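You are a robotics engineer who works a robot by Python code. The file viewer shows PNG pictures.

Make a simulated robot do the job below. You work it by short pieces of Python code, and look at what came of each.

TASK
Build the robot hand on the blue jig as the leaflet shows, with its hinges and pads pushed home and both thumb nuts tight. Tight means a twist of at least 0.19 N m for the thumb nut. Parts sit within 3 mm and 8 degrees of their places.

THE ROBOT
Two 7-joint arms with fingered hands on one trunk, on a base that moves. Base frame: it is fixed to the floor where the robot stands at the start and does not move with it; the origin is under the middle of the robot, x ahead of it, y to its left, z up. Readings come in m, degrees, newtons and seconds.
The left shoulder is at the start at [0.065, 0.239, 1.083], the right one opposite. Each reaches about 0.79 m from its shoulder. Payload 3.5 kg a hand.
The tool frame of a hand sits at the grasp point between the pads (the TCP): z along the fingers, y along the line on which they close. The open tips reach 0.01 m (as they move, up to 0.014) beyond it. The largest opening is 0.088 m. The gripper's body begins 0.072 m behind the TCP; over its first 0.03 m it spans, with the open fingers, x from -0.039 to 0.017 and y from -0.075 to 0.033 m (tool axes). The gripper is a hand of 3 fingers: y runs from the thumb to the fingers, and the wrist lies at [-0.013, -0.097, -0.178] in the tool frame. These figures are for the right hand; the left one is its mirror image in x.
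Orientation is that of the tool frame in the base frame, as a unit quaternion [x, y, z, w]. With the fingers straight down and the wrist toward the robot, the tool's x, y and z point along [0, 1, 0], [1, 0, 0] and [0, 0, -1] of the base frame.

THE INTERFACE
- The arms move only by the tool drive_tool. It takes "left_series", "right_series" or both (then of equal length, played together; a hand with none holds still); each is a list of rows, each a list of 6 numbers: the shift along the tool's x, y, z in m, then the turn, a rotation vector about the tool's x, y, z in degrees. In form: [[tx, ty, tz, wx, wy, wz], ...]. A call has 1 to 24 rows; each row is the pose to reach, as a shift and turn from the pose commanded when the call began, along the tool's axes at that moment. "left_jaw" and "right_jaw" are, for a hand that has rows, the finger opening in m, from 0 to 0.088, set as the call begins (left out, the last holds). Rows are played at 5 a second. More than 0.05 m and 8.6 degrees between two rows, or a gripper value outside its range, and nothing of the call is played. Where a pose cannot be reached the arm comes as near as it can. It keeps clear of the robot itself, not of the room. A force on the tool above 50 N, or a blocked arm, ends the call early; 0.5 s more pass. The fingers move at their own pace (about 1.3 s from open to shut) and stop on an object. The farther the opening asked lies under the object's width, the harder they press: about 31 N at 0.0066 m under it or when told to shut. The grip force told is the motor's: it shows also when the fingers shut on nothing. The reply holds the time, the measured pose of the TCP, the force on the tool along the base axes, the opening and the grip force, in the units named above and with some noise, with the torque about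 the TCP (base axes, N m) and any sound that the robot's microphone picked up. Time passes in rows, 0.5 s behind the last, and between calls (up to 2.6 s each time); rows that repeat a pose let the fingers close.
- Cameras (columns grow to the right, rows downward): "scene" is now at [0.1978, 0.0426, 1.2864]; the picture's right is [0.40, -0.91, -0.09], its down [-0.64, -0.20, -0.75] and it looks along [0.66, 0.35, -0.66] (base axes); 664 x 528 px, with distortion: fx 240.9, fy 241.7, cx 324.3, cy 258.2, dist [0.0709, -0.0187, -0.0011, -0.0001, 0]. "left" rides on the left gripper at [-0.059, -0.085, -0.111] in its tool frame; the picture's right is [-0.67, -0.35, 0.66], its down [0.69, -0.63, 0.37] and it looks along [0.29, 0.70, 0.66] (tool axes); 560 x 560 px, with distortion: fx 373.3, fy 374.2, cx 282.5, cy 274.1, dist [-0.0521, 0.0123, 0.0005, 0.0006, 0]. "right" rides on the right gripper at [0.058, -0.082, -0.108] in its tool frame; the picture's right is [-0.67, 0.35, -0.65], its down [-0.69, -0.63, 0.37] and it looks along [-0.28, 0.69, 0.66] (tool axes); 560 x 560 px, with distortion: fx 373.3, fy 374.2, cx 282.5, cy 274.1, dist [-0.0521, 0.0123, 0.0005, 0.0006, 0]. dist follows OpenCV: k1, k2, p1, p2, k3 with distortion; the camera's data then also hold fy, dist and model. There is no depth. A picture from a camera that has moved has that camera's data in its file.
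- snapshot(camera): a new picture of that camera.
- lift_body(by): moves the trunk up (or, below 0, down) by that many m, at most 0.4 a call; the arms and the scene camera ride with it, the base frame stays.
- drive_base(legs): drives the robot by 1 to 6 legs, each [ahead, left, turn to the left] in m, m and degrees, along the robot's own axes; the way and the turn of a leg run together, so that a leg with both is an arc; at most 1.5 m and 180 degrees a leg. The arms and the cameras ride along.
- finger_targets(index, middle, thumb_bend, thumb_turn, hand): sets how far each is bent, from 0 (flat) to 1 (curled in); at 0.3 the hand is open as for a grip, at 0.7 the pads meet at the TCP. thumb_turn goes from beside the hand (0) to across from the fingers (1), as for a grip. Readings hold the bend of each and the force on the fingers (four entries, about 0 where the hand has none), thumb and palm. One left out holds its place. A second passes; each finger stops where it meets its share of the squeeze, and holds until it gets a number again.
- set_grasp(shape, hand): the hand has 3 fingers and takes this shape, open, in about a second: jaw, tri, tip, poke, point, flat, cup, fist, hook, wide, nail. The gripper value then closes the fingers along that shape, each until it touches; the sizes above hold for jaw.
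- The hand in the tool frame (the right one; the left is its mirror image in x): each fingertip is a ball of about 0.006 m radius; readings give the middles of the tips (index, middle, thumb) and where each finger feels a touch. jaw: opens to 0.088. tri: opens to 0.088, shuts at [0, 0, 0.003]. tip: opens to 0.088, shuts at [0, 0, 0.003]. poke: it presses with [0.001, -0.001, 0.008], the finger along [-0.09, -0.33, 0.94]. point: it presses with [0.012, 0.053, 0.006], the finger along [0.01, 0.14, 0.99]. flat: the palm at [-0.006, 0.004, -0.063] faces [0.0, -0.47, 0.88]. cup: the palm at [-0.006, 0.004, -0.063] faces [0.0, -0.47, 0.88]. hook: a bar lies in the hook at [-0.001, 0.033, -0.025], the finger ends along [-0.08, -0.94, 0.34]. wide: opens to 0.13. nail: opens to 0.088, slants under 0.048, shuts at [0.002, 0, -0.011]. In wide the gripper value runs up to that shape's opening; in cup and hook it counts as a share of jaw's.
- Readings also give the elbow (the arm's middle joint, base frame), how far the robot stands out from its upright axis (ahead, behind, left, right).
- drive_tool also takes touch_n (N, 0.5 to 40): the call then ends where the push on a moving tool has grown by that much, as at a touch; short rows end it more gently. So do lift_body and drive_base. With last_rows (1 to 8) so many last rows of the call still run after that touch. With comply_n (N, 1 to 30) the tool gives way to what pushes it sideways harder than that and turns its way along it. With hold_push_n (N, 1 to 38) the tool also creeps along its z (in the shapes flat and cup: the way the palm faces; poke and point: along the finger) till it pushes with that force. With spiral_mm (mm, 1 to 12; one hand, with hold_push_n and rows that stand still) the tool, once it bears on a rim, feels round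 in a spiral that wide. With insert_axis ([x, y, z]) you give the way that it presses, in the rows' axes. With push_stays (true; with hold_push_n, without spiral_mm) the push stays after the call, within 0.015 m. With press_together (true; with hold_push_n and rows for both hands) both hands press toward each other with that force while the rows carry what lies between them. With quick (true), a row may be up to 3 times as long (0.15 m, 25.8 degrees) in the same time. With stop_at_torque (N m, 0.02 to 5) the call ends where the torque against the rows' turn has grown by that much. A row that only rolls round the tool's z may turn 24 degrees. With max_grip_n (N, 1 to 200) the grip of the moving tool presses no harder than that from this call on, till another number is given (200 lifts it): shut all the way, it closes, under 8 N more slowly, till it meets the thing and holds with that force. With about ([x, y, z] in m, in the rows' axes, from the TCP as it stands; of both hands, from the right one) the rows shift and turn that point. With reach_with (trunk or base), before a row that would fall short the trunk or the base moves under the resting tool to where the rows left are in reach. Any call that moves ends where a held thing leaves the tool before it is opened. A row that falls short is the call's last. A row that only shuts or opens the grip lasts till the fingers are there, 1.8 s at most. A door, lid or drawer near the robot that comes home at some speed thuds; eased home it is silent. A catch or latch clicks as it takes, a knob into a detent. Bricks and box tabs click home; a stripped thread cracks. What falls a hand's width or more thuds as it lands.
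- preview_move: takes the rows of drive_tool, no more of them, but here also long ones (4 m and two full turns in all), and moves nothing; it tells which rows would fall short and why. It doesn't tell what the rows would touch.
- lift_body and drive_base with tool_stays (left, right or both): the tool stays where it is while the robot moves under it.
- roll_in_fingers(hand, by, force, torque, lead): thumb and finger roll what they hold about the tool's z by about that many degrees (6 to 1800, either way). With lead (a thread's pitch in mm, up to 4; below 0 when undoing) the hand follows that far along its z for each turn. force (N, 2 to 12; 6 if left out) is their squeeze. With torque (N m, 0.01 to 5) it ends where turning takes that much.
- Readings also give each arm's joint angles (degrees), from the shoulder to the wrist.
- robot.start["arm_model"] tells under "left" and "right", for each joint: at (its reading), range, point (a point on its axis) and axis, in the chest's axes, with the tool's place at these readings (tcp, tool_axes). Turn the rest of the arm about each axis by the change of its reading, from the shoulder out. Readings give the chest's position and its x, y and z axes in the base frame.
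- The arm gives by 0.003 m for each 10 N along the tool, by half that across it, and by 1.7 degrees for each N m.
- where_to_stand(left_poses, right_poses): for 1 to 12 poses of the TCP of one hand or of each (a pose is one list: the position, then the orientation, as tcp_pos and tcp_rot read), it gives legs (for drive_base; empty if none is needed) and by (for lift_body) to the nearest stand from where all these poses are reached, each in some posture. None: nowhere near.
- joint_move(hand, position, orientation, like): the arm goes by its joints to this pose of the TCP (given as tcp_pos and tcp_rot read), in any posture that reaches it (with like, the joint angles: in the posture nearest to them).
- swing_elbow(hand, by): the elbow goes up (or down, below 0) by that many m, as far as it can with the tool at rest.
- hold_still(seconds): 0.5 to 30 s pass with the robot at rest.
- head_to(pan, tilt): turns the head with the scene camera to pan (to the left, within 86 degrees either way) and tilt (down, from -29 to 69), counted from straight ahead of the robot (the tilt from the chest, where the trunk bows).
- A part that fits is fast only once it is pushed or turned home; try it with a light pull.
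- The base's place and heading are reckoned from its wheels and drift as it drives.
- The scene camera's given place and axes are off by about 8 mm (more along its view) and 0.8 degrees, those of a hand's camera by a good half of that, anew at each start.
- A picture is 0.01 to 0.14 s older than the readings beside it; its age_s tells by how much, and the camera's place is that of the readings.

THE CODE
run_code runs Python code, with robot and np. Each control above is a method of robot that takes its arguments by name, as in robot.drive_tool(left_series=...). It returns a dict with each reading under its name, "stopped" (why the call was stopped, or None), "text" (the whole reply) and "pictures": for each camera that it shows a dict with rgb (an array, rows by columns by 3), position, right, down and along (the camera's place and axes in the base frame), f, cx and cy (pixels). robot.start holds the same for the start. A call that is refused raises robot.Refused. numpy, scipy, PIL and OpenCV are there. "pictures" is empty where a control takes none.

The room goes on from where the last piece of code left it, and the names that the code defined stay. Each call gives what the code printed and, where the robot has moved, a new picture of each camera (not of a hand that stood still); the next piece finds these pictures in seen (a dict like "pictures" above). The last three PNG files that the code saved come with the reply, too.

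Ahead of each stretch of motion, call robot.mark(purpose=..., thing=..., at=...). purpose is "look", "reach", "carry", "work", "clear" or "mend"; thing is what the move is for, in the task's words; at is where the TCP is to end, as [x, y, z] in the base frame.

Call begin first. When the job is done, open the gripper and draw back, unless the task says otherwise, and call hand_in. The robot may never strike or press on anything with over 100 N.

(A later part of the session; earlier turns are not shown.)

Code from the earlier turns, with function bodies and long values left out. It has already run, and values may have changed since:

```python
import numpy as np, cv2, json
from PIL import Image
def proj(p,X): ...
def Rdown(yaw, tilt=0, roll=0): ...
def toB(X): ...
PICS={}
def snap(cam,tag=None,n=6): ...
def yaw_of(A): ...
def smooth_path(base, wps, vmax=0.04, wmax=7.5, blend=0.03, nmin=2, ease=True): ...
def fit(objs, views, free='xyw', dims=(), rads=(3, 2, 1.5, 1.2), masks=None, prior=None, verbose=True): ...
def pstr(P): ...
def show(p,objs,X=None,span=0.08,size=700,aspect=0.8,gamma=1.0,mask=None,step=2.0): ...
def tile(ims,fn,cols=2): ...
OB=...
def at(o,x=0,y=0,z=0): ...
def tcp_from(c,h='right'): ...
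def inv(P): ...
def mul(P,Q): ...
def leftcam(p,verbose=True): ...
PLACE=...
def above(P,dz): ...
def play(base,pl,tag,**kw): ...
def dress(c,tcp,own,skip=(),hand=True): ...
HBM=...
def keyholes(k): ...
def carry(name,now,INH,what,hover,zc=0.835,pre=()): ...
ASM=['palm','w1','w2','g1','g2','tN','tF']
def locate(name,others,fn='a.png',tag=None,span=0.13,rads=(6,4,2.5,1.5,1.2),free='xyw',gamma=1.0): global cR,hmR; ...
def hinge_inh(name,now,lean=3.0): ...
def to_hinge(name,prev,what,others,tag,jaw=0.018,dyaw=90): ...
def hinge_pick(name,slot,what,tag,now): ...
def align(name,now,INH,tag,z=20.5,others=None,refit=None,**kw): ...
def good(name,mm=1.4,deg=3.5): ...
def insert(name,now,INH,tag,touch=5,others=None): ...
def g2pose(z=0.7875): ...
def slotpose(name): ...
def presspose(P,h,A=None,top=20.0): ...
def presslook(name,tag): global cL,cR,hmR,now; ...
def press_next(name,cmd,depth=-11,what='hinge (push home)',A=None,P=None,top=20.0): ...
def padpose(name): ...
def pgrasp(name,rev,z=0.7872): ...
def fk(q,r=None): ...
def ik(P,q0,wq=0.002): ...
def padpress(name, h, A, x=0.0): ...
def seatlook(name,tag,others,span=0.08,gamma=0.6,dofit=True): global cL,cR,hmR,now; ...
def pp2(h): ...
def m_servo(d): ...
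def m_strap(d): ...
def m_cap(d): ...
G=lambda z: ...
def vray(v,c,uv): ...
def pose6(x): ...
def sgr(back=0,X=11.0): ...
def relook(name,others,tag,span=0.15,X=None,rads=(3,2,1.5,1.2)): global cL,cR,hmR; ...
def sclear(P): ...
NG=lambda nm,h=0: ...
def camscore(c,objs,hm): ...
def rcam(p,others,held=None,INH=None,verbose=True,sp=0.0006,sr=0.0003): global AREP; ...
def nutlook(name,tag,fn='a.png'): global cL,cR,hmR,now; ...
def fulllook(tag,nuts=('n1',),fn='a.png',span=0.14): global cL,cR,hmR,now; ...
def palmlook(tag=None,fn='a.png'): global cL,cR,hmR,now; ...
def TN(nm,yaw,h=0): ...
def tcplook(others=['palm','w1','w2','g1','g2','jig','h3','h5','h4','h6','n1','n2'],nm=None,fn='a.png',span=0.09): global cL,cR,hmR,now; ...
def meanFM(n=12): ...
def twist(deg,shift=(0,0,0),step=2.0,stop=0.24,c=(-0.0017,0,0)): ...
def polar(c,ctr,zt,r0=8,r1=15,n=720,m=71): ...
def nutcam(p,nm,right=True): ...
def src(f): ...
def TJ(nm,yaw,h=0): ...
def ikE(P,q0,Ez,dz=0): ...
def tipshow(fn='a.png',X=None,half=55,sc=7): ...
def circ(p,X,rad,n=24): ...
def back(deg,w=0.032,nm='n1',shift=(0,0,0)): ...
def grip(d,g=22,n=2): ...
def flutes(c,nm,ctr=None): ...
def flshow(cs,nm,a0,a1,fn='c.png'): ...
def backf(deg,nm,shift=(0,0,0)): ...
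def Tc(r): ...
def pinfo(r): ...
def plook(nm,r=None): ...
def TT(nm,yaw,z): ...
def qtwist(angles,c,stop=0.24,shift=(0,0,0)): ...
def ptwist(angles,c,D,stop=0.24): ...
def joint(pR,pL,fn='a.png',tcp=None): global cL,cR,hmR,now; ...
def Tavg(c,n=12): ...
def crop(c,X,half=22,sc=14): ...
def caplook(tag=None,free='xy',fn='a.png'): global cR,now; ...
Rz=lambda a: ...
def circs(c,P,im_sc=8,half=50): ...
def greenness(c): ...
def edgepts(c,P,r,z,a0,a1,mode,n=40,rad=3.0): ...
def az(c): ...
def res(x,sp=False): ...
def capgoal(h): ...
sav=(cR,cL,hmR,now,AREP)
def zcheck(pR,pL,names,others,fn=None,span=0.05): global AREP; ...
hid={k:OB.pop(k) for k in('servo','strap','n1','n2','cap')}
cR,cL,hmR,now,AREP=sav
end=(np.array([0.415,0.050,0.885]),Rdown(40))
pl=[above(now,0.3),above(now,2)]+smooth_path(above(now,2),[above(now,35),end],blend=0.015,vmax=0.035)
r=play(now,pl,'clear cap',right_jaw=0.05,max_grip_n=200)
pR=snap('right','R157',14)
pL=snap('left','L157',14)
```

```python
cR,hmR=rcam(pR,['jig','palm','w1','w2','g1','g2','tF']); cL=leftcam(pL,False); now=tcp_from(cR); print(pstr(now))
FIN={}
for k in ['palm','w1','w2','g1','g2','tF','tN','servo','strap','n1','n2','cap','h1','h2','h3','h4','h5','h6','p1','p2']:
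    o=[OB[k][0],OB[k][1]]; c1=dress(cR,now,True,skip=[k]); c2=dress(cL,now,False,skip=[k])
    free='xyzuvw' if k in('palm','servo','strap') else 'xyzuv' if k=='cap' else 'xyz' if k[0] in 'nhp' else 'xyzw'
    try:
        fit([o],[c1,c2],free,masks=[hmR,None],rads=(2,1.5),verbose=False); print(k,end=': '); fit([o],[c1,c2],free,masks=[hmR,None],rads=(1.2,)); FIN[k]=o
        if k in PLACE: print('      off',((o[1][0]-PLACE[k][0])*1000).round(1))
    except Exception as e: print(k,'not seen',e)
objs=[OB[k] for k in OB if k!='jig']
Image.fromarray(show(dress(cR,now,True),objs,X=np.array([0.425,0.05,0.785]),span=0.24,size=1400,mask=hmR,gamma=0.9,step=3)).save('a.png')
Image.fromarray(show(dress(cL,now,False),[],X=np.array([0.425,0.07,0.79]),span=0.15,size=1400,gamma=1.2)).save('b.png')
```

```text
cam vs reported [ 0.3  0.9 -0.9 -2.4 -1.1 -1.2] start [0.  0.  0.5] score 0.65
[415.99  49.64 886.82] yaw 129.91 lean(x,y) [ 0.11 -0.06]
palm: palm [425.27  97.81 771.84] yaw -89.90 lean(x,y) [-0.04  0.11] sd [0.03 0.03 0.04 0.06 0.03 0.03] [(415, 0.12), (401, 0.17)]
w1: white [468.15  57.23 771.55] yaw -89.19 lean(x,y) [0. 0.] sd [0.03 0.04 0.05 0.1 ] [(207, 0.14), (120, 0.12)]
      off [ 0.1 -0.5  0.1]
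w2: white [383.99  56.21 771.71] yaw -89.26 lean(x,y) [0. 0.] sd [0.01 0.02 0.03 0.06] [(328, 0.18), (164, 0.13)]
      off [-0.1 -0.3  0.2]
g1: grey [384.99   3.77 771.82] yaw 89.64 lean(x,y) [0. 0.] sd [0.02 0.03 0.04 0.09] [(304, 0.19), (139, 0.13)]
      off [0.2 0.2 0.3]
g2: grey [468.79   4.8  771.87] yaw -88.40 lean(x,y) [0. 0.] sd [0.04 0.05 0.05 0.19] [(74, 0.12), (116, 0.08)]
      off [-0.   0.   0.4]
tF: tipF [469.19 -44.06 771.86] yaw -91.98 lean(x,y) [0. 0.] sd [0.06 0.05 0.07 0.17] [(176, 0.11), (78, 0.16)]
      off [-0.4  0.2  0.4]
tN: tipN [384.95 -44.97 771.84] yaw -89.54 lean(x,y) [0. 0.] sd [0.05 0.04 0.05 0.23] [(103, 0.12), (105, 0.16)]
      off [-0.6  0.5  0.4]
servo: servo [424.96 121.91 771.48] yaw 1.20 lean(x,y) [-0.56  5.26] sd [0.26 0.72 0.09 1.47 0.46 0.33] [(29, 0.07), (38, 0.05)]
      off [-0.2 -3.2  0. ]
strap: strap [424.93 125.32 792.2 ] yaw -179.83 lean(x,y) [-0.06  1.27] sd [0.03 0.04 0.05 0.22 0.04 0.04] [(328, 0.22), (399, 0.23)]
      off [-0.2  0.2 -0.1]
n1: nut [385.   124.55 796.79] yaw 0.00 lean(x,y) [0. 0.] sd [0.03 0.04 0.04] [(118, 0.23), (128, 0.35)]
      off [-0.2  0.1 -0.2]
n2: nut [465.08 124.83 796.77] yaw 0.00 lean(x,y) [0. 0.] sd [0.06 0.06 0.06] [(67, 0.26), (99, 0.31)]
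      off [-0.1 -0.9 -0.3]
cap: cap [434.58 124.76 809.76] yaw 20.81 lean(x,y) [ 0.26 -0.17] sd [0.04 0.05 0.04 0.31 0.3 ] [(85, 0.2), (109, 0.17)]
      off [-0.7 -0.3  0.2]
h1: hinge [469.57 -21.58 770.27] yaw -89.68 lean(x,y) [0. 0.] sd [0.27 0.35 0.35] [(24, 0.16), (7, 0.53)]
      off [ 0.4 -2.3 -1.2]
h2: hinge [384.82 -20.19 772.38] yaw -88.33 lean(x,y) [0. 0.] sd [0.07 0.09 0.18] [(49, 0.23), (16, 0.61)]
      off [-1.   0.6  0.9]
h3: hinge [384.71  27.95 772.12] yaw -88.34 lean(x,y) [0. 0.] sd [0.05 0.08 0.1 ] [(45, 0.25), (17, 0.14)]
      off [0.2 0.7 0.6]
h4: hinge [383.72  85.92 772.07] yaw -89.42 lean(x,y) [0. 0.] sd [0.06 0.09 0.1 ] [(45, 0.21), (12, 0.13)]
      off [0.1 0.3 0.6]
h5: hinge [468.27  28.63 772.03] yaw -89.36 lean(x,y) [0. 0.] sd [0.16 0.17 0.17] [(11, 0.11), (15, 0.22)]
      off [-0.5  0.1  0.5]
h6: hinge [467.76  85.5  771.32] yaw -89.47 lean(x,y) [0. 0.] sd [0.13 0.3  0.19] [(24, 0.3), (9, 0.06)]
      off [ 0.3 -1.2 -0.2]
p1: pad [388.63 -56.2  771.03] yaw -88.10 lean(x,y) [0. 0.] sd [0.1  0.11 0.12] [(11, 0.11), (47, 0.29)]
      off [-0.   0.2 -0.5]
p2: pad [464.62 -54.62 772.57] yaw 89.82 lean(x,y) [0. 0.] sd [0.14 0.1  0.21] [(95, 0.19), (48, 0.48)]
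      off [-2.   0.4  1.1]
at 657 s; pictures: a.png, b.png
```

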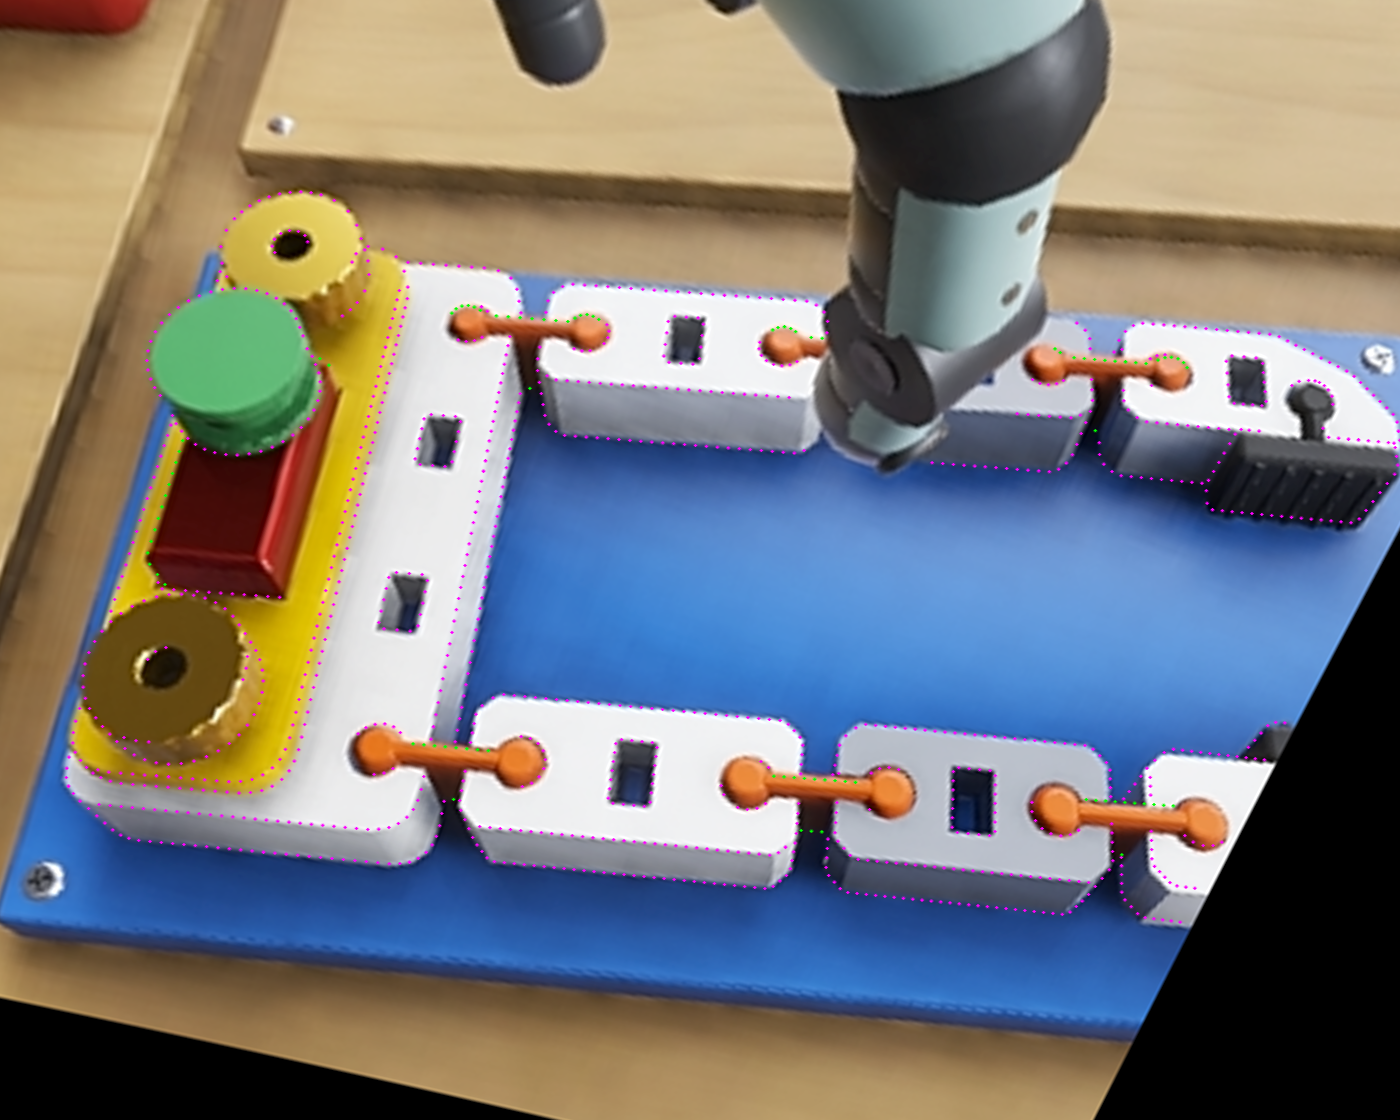

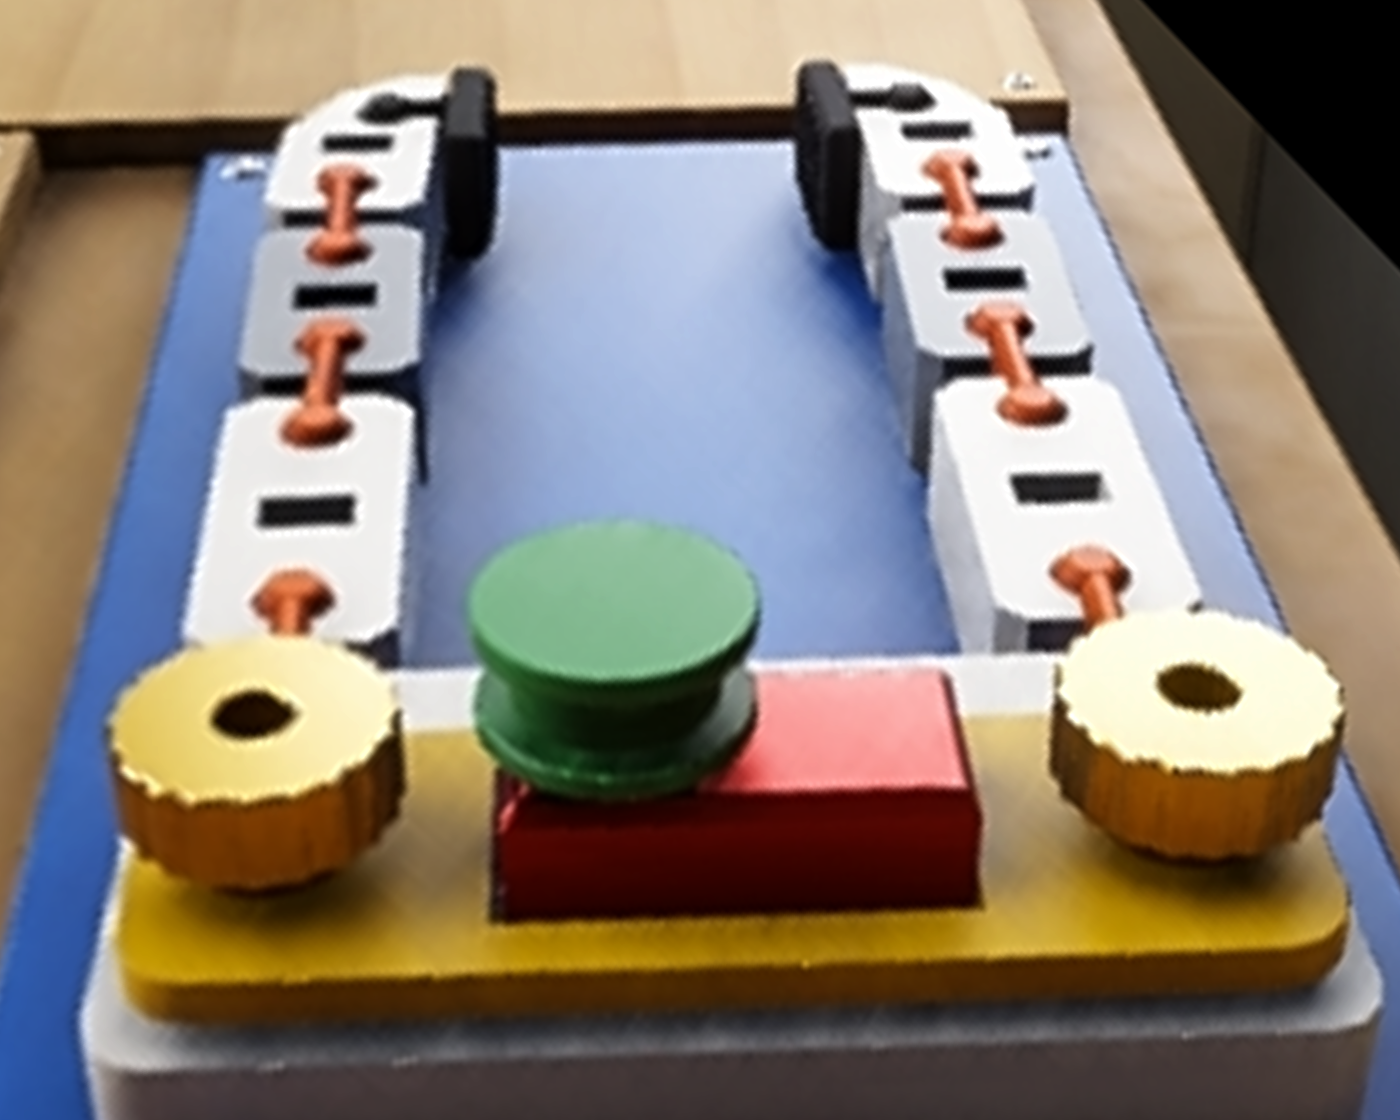

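```python
pR=snap('right','R157',30); pL=snap('left','L157',30)
cR,hmR=rcam(pR,['jig','palm','w1','w2','g1','g2','tF']); cL=leftcam(pL,False); now=tcp_from(cR)
for k in('tF','tN'): OB[k][1]=FIN[k][1]
ims=[]
for k,t in(('p2','tF'),('p1','tN')):
    o=[OB[k][0],FIN[k][1]]; c1=dress(cR,now,True,skip=[k]); c2=dress(cL,now,False,skip=[k])
    fit([o],[c1,c2],'xyzuvw',masks=[hmR,None],rads=(2,1.5,1.2)); print('  in tip frame',pstr(mul(inv(OB[t][1]),o[1])),'| planned',pstr(mul(inv(PLACE[t]),PLACE[k])))
    X=at(o,0,4,14); FIN[k]=o
    if k=='p2': ims+=[show(c1,[],X=X,span=0.05,size=700,gamma=0.7),show(c1,[o,OB[t]],X=X,span=0.05,size=700,gamma=0.7,step=4)]
    ims+=[show(c2,[],X=X,span=0.05,size=700,gamma=0.7),show(c2,[o,OB[t]],X=X,span=0.05,size=700,gamma=0.7,step=4)]
tile(ims,'a.png')
```

```text
cam vs reported [ 0.3  0.9 -0.9 -2.4 -1.1 -1.2] start [0.  0.  0.5] score 0.65
pad [464.75 -54.87 771.42] yaw 88.66 lean(x,y) [ 2.09 -1.32] sd [0.12 0.16 0.16 0.46 0.32 0.34] [(89, 0.16), (45, 0.35)]
  in tip frame [10.95 -4.07 -0.45] yaw -179.36 lean(x,y) [1.25 2.13] | planned [10.71 -3.09  0.  ] yaw 178.97 lean(x,y) [0. 0.]
pad [388.43 -55.91 771.17] yaw -85.90 lean(x,y) [-0.29 -0.46] sd [0.1  0.19 0.12 0.7  0.53 0.34] [(12, 0.13), (48, 0.2)]
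  in tip frame [10.97  3.39 -0.67] yaw 3.65 lean(x,y) [ 0.46 -0.29] | planned [10.96  2.93  0.  ] yaw 1.05 lean(x,y) [0. 0.]
at 657 s; pictures: a.png
```

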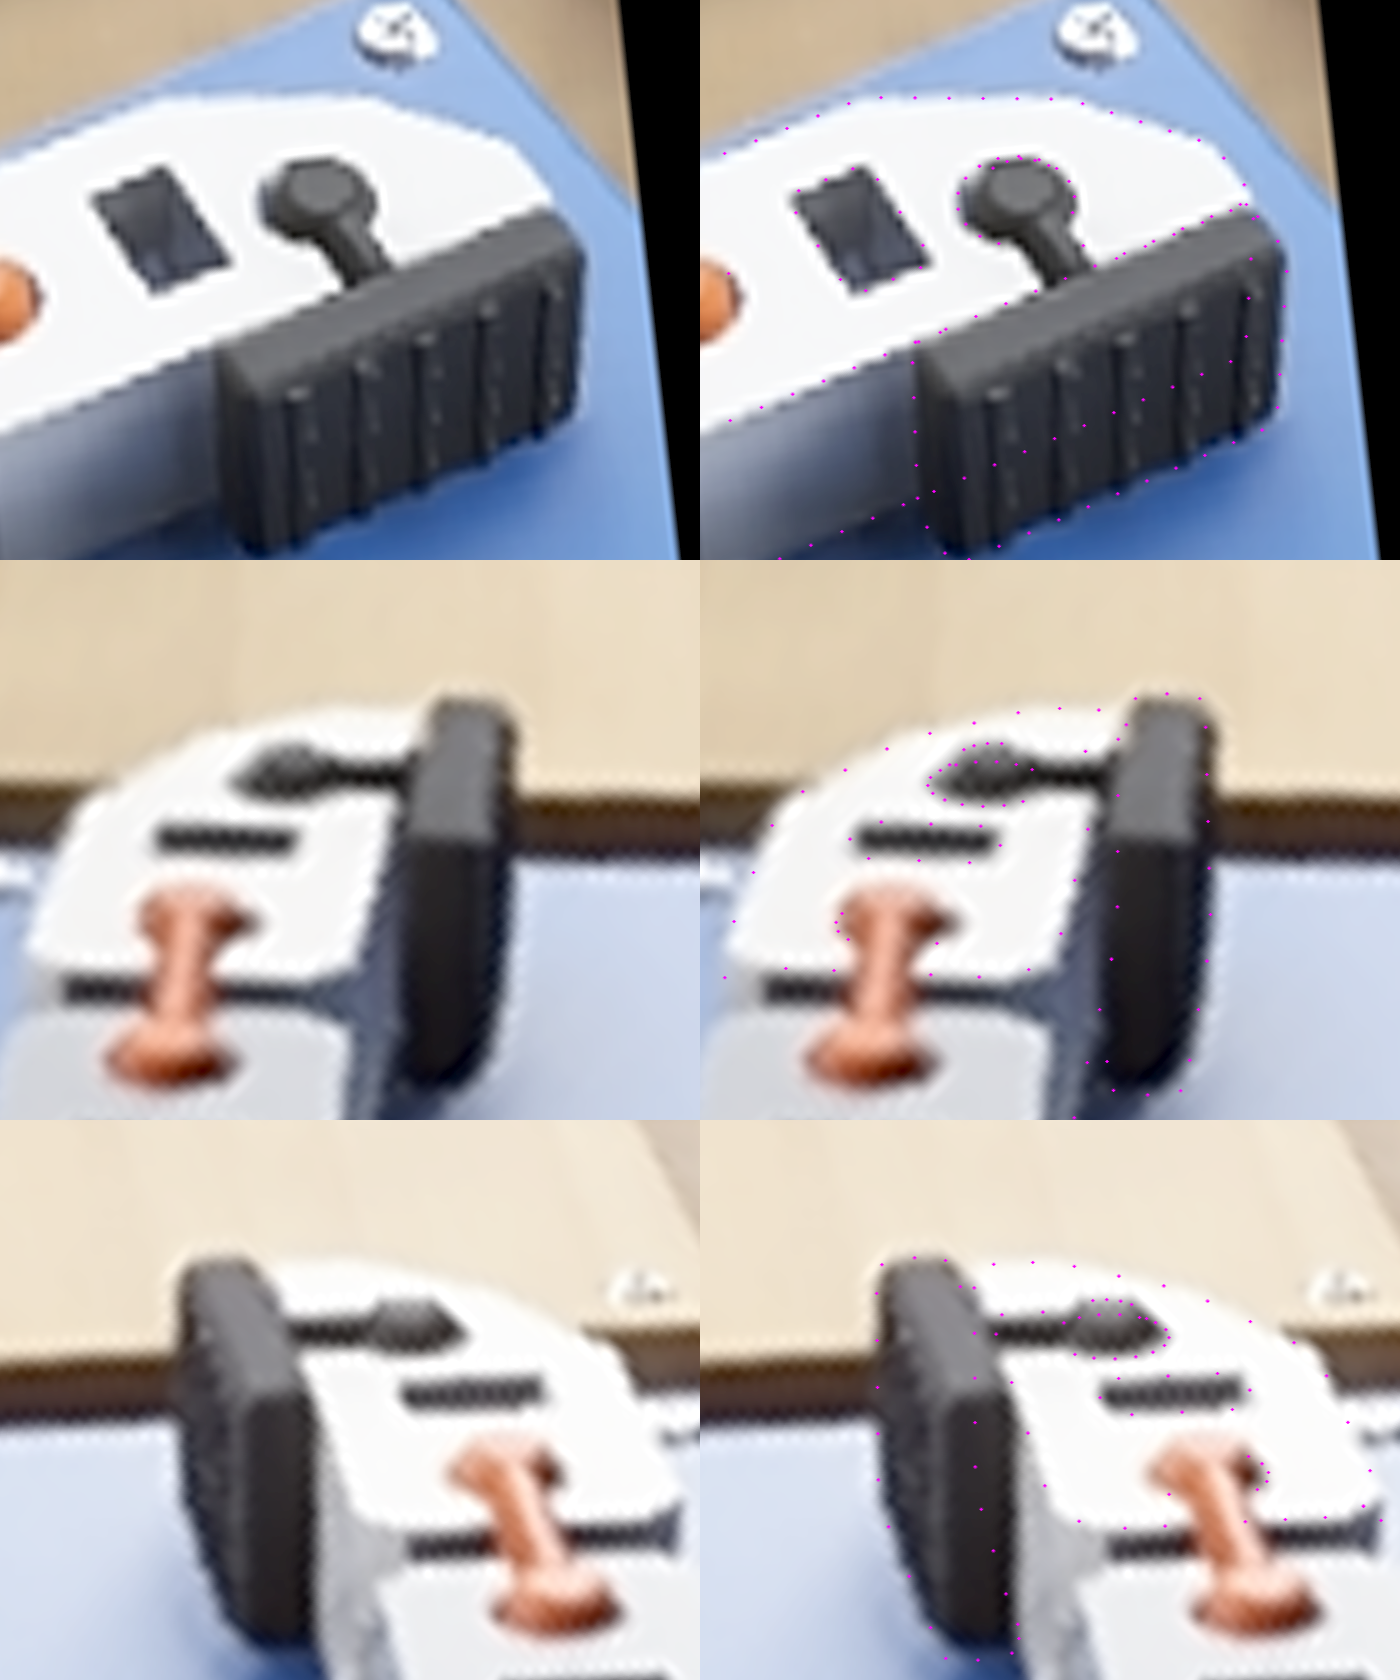

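```python
ims=[]
for k in('L70','L71','L72','L77','L157'):
    p=PICS[k]; print(k, (PICS['R'+k[1:]]['tcp'][0]*1000).round(0))
    l=leftcam(p,False); ims.append(show(l,[],X=np.array([0.425,0.04,0.79]),span=0.135,size=800,gamma=1.1))
im=PICS['R156']['rgb'][440:560,425:545]; ims.append(cv2.resize(np.ascontiguousarray(np.rot90(im)),(800,640),interpolation=cv2.INTER_CUBIC))
tile(ims,'a.png')
```

```text
L70 [378. -23. 816.]
L71 [378. -19. 798.]
L72 [382. -21. 799.]
L77 [466. -19. 800.]
L157 [414.  47. 888.]
at 657 s; pictures: a.png
```

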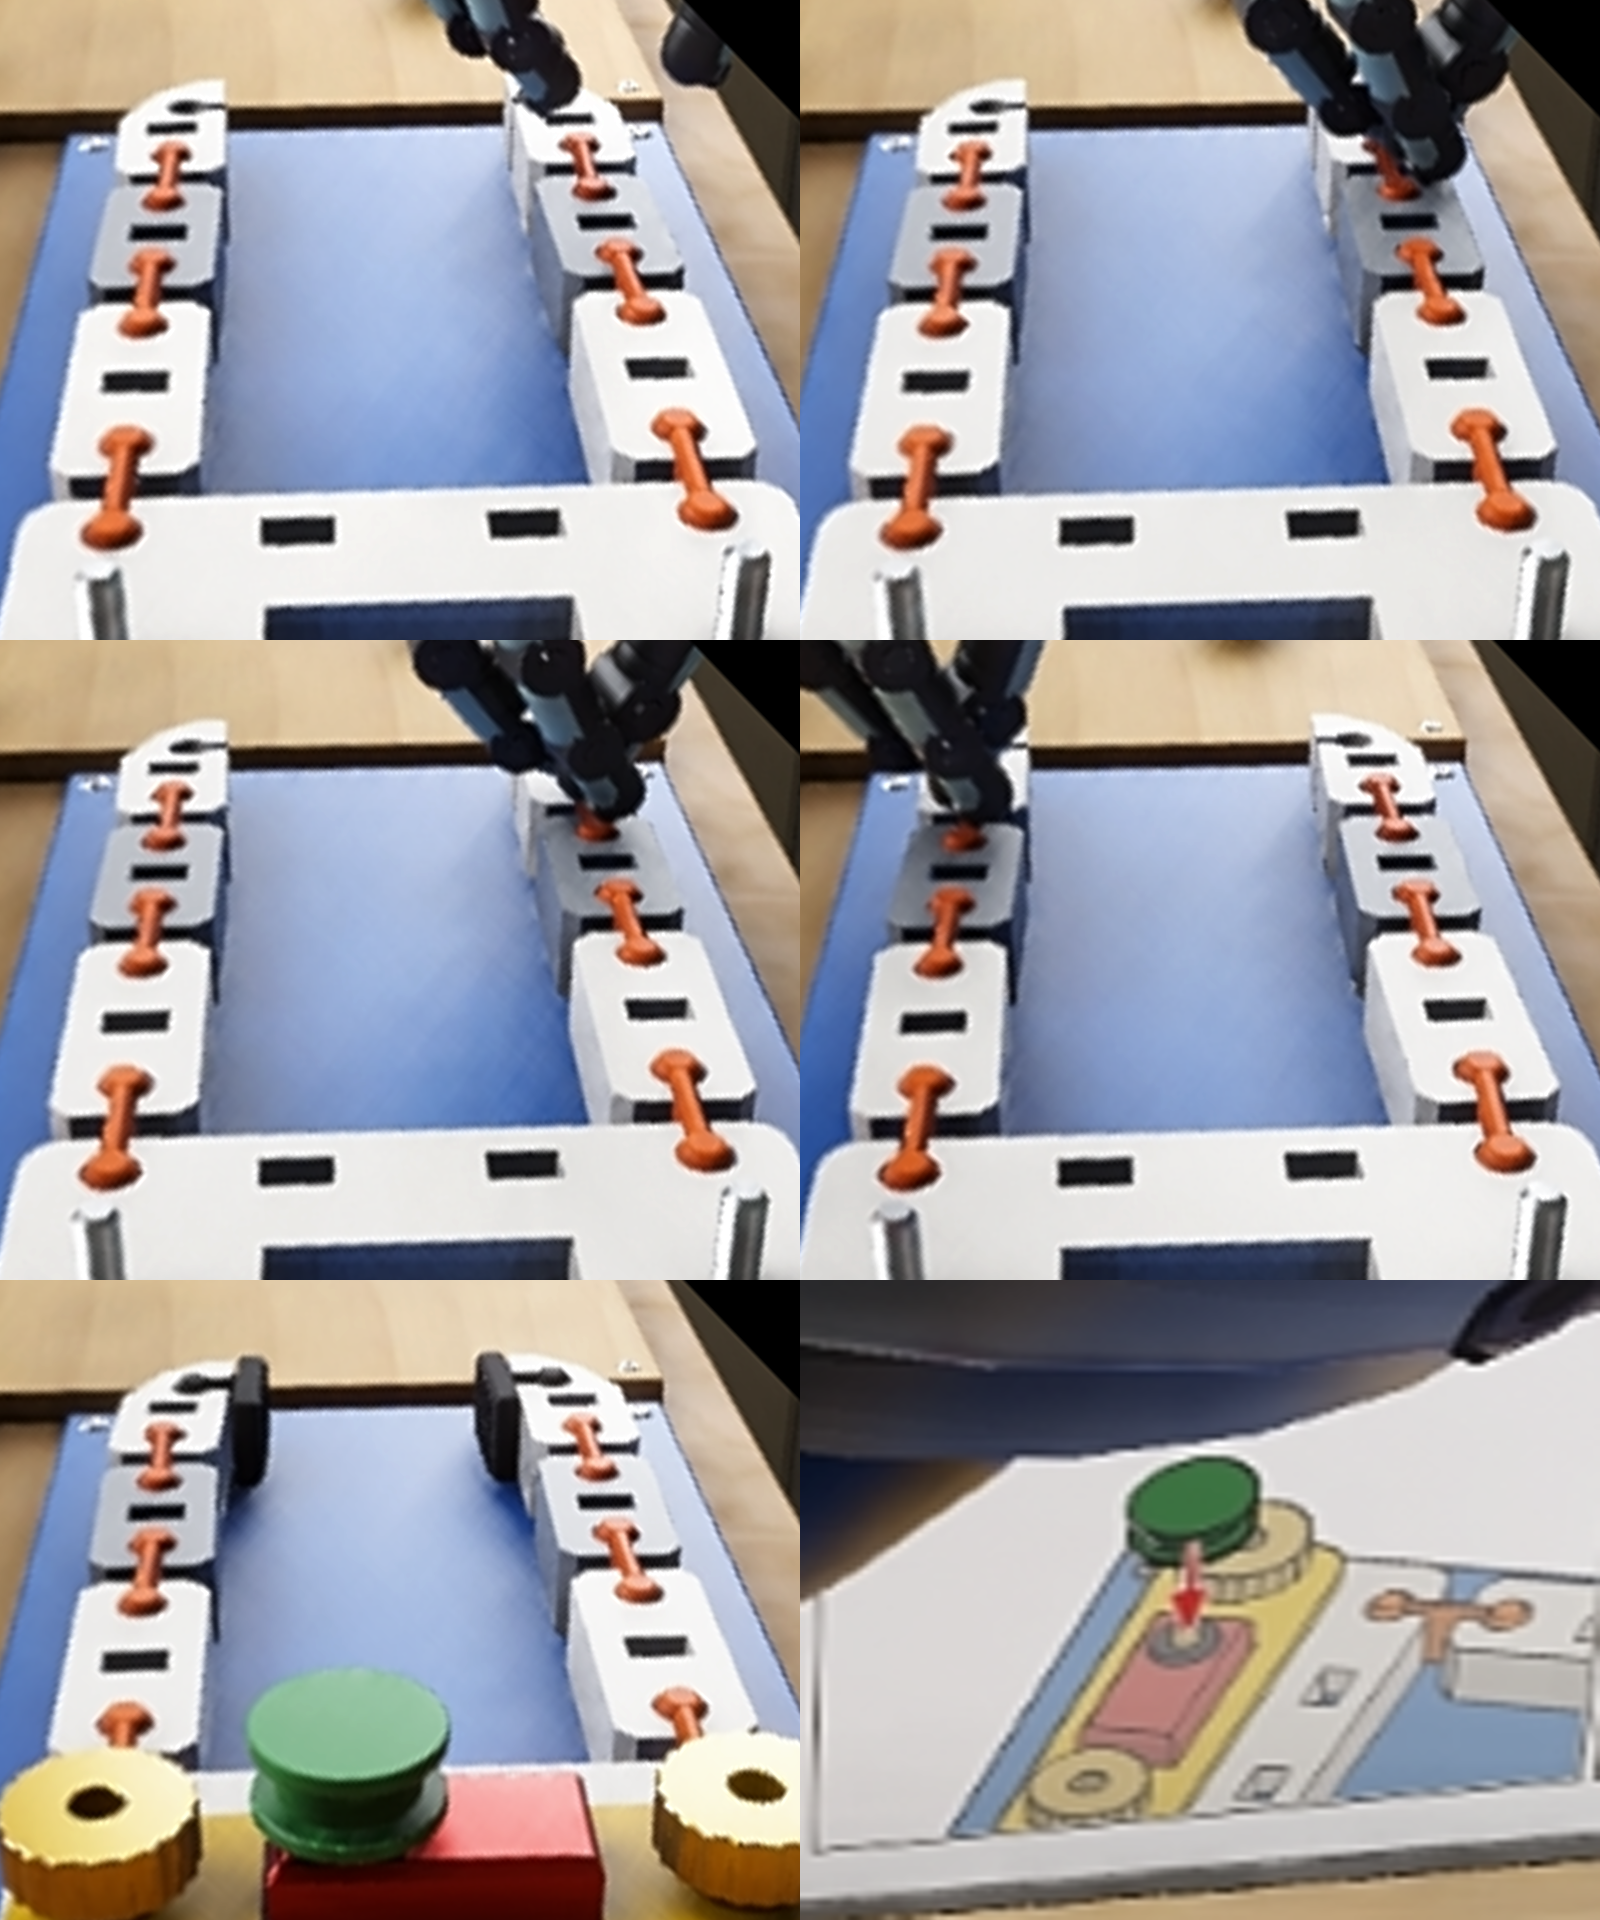

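```python
keys=[k for k in PICS if k[0]=='L' and k[1:].isdigit() and int(k[1:])>=110]
l0=leftcam(PICS['L110'],False); out=[]
def gray(p): 
    a=p['rgb'].astype(np.float32).mean(2); return a/a.mean()
pts={'palmN':at(OB['palm'],-47,-52,18),'palmF':at(OB['palm'],-47,52,18),'h4':at(OB['h4'],11,0,20),'h6':at(OB['h6'],11,0,20),'h3':at(OB['h3'],0,0,20),'h5':at(OB['h5'],0,0,20),'h2':at(OB['h2'],0,0,20),'h1':at(OB['h1'],0,0,20),'jig':np.array([0.49,0.15,0.7715])}
ref=gray(PICS['L111'])
for k in keys:
    g=gray(PICS[k]); s=k.ljust(5)
    for n,X in pts.items():
        u=proj(l0,np.array([X]))[0].round().astype(int); h=9 if n[0]=='h' else 11
        T=ref[u[1]-h:u[1]+h+1,u[0]-h:u[0]+h+1]; S=g[max(u[1]-h-14,0):u[1]+h+15,u[0]-h-14:u[0]+h+15]
        if min(S.shape)<2*h+29: s+=' %s -'%n; continue
        m=cv2.matchTemplate(cv2.resize(S,None,fx=4,fy=4,interpolation=cv2.INTER_CUBIC),cv2.resize(T,None,fx=4,fy=4,interpolation=cv2.INTER_CUBIC),cv2.TM_CCOEFF_NORMED); _,v,_,loc=cv2.minMaxLoc(m)
        s+=' %s '%n+('(%5.1f,%5.1f)'%(loc[0]/4-14,loc[1]/4-14) if v>0.8 else '     ?       ')
    print(s)
print('up 1mm =',(proj(l0,np.array([pts['h4']+[0,0,0.001]]))-proj(l0,np.array([pts['h4']])))[0].round(2))
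```

```text
L110  palmN - palmF (  0.0,  0.0) h4 (  0.0,  0.0) h6 (  0.0,  0.0) h3 (  0.0,  0.0) h5 (  0.0,  0.0) h2 (  0.0,  0.0) h1 (  0.0,  0.0) jig (  0.0,  0.0)
L111  palmN - palmF (  0.0,  0.0) h4 (  0.0,  0.0) h6 (  0.0,  0.0) h3 (  0.0,  0.0) h5 (  0.0,  0.0) h2 (  0.0,  0.0) h1 (  0.0,  0.0) jig (  0.0,  0.0)
L112  palmN - palmF (  0.0,  0.0) h4 (  0.0,  0.0) h6      ?        h3 (  0.0,  0.0) h5      ?        h2 (  0.0,  0.0) h1      ?        jig (  0.2,  0.0)
L113  palmN - palmF (  0.5,  0.5) h4 (  0.0,  0.2) h6      ?        h3 (  0.0,  0.0) h5      ?        h2 (  0.0,  0.0) h1      ?        jig (  0.2,  0.2)
L114  palmN - palmF ( -0.2,  0.0) h4 (  0.0,  0.2) h6      ?        h3 (  0.0,  0.2) h5      ?        h2 (  0.0,  0.2) h1      ?        jig (  0.0,  0.2)
L115  palmN - palmF      ?        h4      ?        h6      ?        h3      ?        h5 (  0.2,  0.0) h2      ?        h1      ?        jig (  0.2,  0.2)
L116  palmN - palmF      ?        h4      ?        h6      ?        h3      ?        h5 (  0.0,  0.2) h2      ?        h1      ?        jig (  0.0,  0.2)
L117  palmN - palmF      ?        h4      ?        h6 (  0.0,  0.0) h3      ?        h5 (  0.0,  0.2) h2      ?        h1      ?        jig (  0.0,  0.2)
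L119  palmN - palmF      ?        h4 (  0.8,  0.8) h6 (  0.5,  0.8) h3 (  0.5,  0.5) h5 (  0.2,  0.8) h2 (  0.2,  0.5) h1      ?        jig (  0.8,  1.5)
L121  palmN - palmF      ?        h4      ?        h6 (  0.0,  0.0) h3      ?        h5 (  0.0,  0.2) h2 (  0.0,  0.2) h1      ?        jig (  0.2,  0.2)
L122  palmN - palmF      ?        h4      ?        h6 (  0.0,  0.2) h3      ?        h5 (  0.0,  0.2) h2 (  0.0,  0.2) h1      ?        jig (  0.0,  0.2)
L123  palmN - palmF      ?        h4      ?        h6 (  0.2,  0.0) h3      ?        h5 (  0.2,  0.0) h2 (  0.2,  0.0) h1      ?        jig (  0.2,  0.0)
L124  palmN - palmF      ?        h4      ?        h6 (  0.0,  0.2) h3      ?        h5 (  0.0,  0.2) h2 (  0.0,  0.2) h1      ?        jig (  0.0,  0.2)
L125  palmN - palmF      ?        h4      ?        h6 (  0.0,  0.0) h3      ?        h5 (  0.0,  0.2) h2 (  0.0,  0.2) h1      ?        jig (  0.0,  0.2)
L126  palmN - palmF      ?        h4      ?        h6 (  0.0,  0.0) h3      ?        h5 (  0.0,  0.2) h2 (  0.0,  0.2) h1      ?        jig (  0.0,  0.2)
L127  palmN - palmF      ?        h4      ?        h6 (  0.0,  0.0) h3      ?        h5 (  0.0,  0.2) h2 (  0.0,  0.2) h1      ?        jig (  0.0,  0.2)
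L130  palmN - palmF      ?        h4 (  0.0,  0.0) h6      ?        h3 (  0.2,  0.0) h5      ?        h2 (  0.2,  0.0) h1      ?        jig (  0.2,  0.2)
L131  palmN - palmF      ?        h4 ( -0.2, -0.2) h6      ?        h3 (  0.0, -0.2) h5      ?        h2 (  0.0, -0.2) h1      ?        jig (  0.0, -0.2)
L132  palmN - palmF      ?        h4 (  0.2,  0.0) h6      ?        h3 (  0.2,  0.0) h5      ?        h2 (  0.2,  0.0) h1      ?        jig (  0.2,  0.2)
L133  palmN - palmF      ?        h4 (  0.0,  0.0) h6      ?        h3 (  0.0,  0.0) h5      ?        h2 (  0.0,  0.0) h1      ?        jig (  0.0,  0.2)
L134  palmN - palmF      ?        h4 (  0.0,  0.2) h6      ?        h3 (  0.0,  0.2) h5      ?        h2 (  0.0,  0.2) h1      ?        jig (  0.0,  0.2)
L135  palmN - palmF      ?        h4 (  0.5, -0.8) h6      ?        h3 (  0.5, -0.5) h5      ?        h2 (  0.2, -0.2) h1      ?        jig (  0.5,  0.0)
L136  palmN - palmF      ?        h4 (  0.5, -0.8) h6      ?        h3 (  0.5, -0.2) h5      ?        h2 (  0.2, -0.2) h1      ?        jig (  0.5,  0.0)
L140  palmN - palmF      ?        h4 (  0.2, -0.5) h6      ?        h3 (  0.2,  0.0) h5      ?        h2 (  0.2,  0.0) h1      ?        jig (  0.5,  0.2)
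L143  palmN - palmF      ?        h4      ?        h6 ( -0.8,  0.0) h3      ?        h5 (  0.0,  0.0) h2      ?        h1      ?        jig (  0.0,  0.0)
L144  palmN - palmF      ?        h4      ?        h6 ( -0.5,  0.2) h3      ?        h5 (  0.0,  0.0) h2      ?        h1      ?        jig (  0.0,  0.2)
L150  palmN - palmF      ?        h4 ( -0.8,  0.5) h6      ?        h3 (  0.2,  0.0) h5      ?        h2 (  0.0,  0.2) h1      ?        jig (  0.2,  0.5)
L151  palmN - palmF      ?        h4 ( -1.0,  0.2) h6      ?        h3 (  0.0, -0.2) h5      ?        h2 (  0.0,  0.0) h1      ?        jig (  0.0,  0.0)
L152  palmN - palmF      ?        h4 ( -0.8,  0.5) h6      ?        h3 (  0.2, -0.2) h5 (  0.2, -0.2) h2 (  0.0,  0.0) h1      ?        jig (  0.2,  0.2)
L154  palmN - palmF      ?        h4 ( -0.8,  0.5) h6 ( -0.5,  0.2) h3 (  0.0,  0.0) h5      ?        h2 (  0.0,  0.2) h1      ?        jig (  0.0,  0.2)
L155  palmN - palmF      ?        h4 ( -0.8,  0.5) h6 ( -0.5,  0.2) h3 (  0.2, -0.2) h5      ?        h2 (  0.0,  0.2) h1      ?        jig (  0.2,  0.2)
L156  palmN - palmF      ?        h4 ( -0.8,  0.8) h6      ?        h3 (  0.2,  0.0) h5      ?        h2 (  0.0,  0.5) h1      ?        jig (  0.0,  0.5)
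L157  palmN - palmF      ?        h4 ( -0.8,  0.5) h6 ( -0.5,  0.2) h3 (  0.2,  0.0) h5 (  0.0,  0.2) h2 (  0.0,  0.2) h1      ?        jig (  0.0,  0.5)
up 1mm = [-0.73 -1.19]
at 657 s; pictures: none, as the robot has not moved
```

```python
def relfit(tag,names,others,hide=()):
    global AREP
    hid={k:OB.pop(k) for k in hide}; kA=AREP; O={}
    try:
        c,hm=rcam(PICS['R'+tag],others,verbose=False); t=tcp_from(c); l=leftcam(PICS['L'+tag],False)
        for k in names:
            o=[OB[k][0],OB[k][1]]; c1=dress(c,t,True,skip=[k]); c2=dress(l,t,False,skip=[k])
            try:
                if k[0]=='h':
                    c1['solids']=[]; 
                fit([o],[c1],'xyw',masks=[hm],rads=(3,2,1.5),verbose=False); O[k]=o
            except Exception as e: pass
    finally: OB.update(hid); AREP=kA
    return O,c,t
def orange(c):
    a=c['rgb'].astype(float)+5; return (a[...,0]-a[...,2])/(a[...,0]+a[...,2])
def ortho(c,X,half=(20,38),z=0.7895,sc=14):
    xs=X[0]+np.arange(-half[0],half[0],1/sc)*1e-3; ys=X[1]-np.arange(-half[1],half[1],1/sc)*1e-3
    G=np.stack([np.repeat(xs[::-1,None],len(ys),1),np.repeat(ys[None],len(xs),0),np.full((len(xs),len(ys)),z)],-1).reshape(-1,3)
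    uv=proj(c,G).astype(np.float32); im=cv2.remap(c['rgb'],uv[:,0].reshape(len(xs),-1),uv[:,1].reshape(len(xs),-1),cv2.INTER_CUBIC)
    for k in range(0,im.shape[1],sc*5): cv2.line(im,(k,0),(k,im.shape[0]),(0,255,0),1) if k%(sc*20)==0 else None
    cv2.line(im,(0,im.shape[0]//2),(im.shape[1],im.shape[0]//2),(0,255,0),1)
    return im
ims=[]
for tag in('83','88','89','97','99','157'):
    kA=AREP; c,hm=rcam(PICS['R'+tag],['jig','w1','w2','g1','tN','g2','palm'],verbose=False); AREP=kA
    ims.append(ortho(c,np.array([0.469,-0.019]),half=(16,40),z=0.7900,sc=10))
tile(ims,'a.png')
```

```text
at 657 s; pictures: a.png
```

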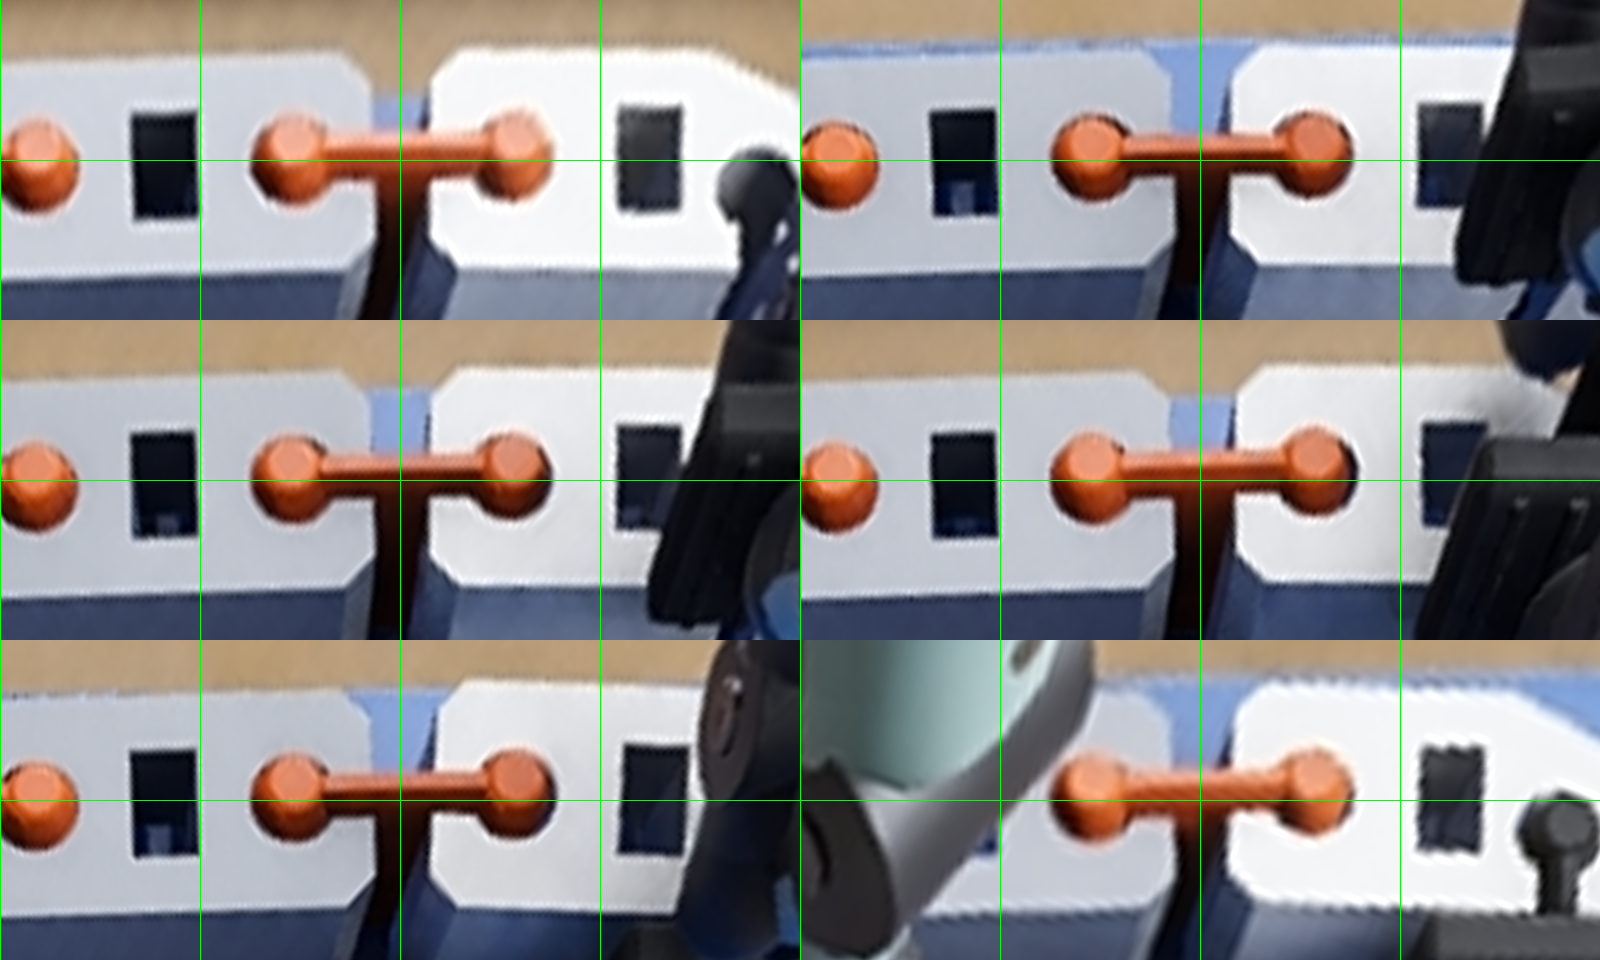

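```python
def shift(ka,kb,X,h=6,m=4,ch='o',l=None):
    l=l or l0; u=proj(l,np.array([X]))[0].round().astype(int)
    def f(p):
        a=p['rgb'].astype(np.float32)+6
        return ((a[...,0]-a[...,2])/(a[...,0]+a[...,2])) if ch=='o' else np.log(a.mean(2))
    A_=f(PICS[ka]); B_=f(PICS[kb]); s=10
    up=lambda im,r:cv2.warpAffine(im,np.array([[s,0,-(u[0]-r)*s],[0,s,-(u[1]-r)*s]],float),((2*r)*s+1,(2*r)*s+1),flags=cv2.INTER_CUBIC)
    mm=cv2.matchTemplate(up(B_,h+m),up(A_,h),cv2.TM_CCOEFF_NORMED); _,v,_,loc=cv2.minMaxLoc(mm); d=np.array(loc)/s-m
    J=np.c_[(proj(l,np.array([X+[0.001,0,0]]))-proj(l,np.array([X])))[0],(proj(l,np.array([X+[0,0,0.001]]))-proj(l,np.array([X])))[0]]
    return np.linalg.solve(J,d).round(2),round(v,2)
l0=leftcam(PICS['L77'],False)
print('(dx, dz or -dy/2) in mm')
for ka,kb in(('L70','L80'),('L80','L104'),('L104','L157')):
    print(ka,kb,'jig',shift(ka,kb,np.array([0.492,-0.075,0.7715]),8,ch='g'),shift(ka,kb,np.array([0.362,-0.075,0.7715]),8,ch='g'))
    for k in('h6','h5','h1','h4','h3','h2'):
        print('  ',k,'near bead',*shift(ka,kb,at(OB[k],-11,0,19)),'far bead',*shift(ka,kb,at(OB[k],11,0,19)))
    for k in('w1','g2','tF','w2','g1','tN'): print('  ',k,*shift(ka,kb,at(OB[k],0,0,18),8,ch='g'))
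print('p1',shift('L83','L89',at(OB['p1'],0,11,20),12,ch='g'),'tN',shift('L83','L89',at(OB['tN'],0,0,18),7,ch='g'))
```

```text
(dx, dz or -dy/2) in mm
L70 L80 jig (array([ 0., -0.]), 1.0) (array([ 0., -0.]), 1.0)
   h6 near bead [-0.13 -0.16] 0.99 far bead [-0.19 -0.11] 0.99
   h5 near bead [ 0.26 -0.07] 0.98 far bead [-0.11  0.  ] 0.99
   h1 near bead [ 0.59 -0.13] 0.99 far bead [ 0.99 -0.12] 0.98
   h4 near bead [-0.24 -0.18] 0.99 far bead [-0.96 -0.25] 0.98
   h3 near bead [ 0.8  -0.08] 0.98 far bead [ 0.4  -0.06] 0.98
   h2 near bead [-0.71 -0.12] 0.98 far bead [ 0.09 -0.12] 0.97
   w1 [ 0.1  -0.24] 0.99
   g2 [ 0.34 -0.  ] 0.99
   tF [ 0.38 -0.13] 0.94
   w2 [-0.02 -0.11] 0.99
   g1 [-0.06 -0.06] 0.99
   tN [-0.02 -0.13] 0.63
L80 L104 jig (array([-0.  ,  0.16]), 1.0) (array([-0.32,  0.14]), 0.98)
   h6 near bead [-0.14  0.29] 0.99 far bead [-0.05  0.29] 1.0
   h5 near bead [-0.05  0.19] 1.0 far bead [-0.11  0.26] 0.99
   h1 near bead [0.29 0.2 ] 0.99 far bead [0.49 0.28] 0.97
   h4 near bead [-0.01  0.15] 0.98 far bead [0.03 0.21] 0.98
   h3 near bead [-0.02  0.17] 0.99 far bead [-0.02  0.17] 0.97
   h2 near bead [-2.2   0.18] 0.56 far bead [4.19 0.04] 0.56
   w1 [-0.1   0.36] 1.0
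   g2 [-0.12  0.26] 0.99
   tF [-0.13  0.28] 0.94
   w2 [0.   0.27] 0.99
   g1 [-0.52  0.06] 0.61
   tN [-1.82  1.32] 0.18
L104 L157 jig (array([ 0.07, -0.08]), 1.0) (array([ 0.05, -0.07]), 1.0)
   h6 near bead [2.32 1.39] 0.8 far bead [0.28 0.45] 0.9
   h5 near bead [-0.11  0.13] 0.99 far bead [ 0.06 -0.06] 1.0
   h1 near bead [ 0.06 -0.07] 1.0 far bead [ 0.12 -0.14] 1.0
   h4 near bead [-1.26  1.89] 0.3 far bead [0.58 0.28] 0.99
   h3 near bead [-0.22  0.23] 0.99 far bead [ 0.09 -0.  ] 0.98
   h2 near bead [ 3.95 -0.01] 0.69 far bead [-2.3   1.92] 0.77
   w1 [0.05 0.06] 1.0
   g2 [ 0.06 -0.07] 0.99
   tF [ 0.06 -0.07] 0.99
   w2 [0.15 0.16] 0.99
   g1 [ 3.81 -0.04] 0.58
   tN [-3.61 -0.76] 0.22
p1 (array([-0.2 ,  0.26]), 0.99) tN (array([-0.14,  0.19]), 0.99)
at 657 s; pictures: none, as the robot has not moved
```

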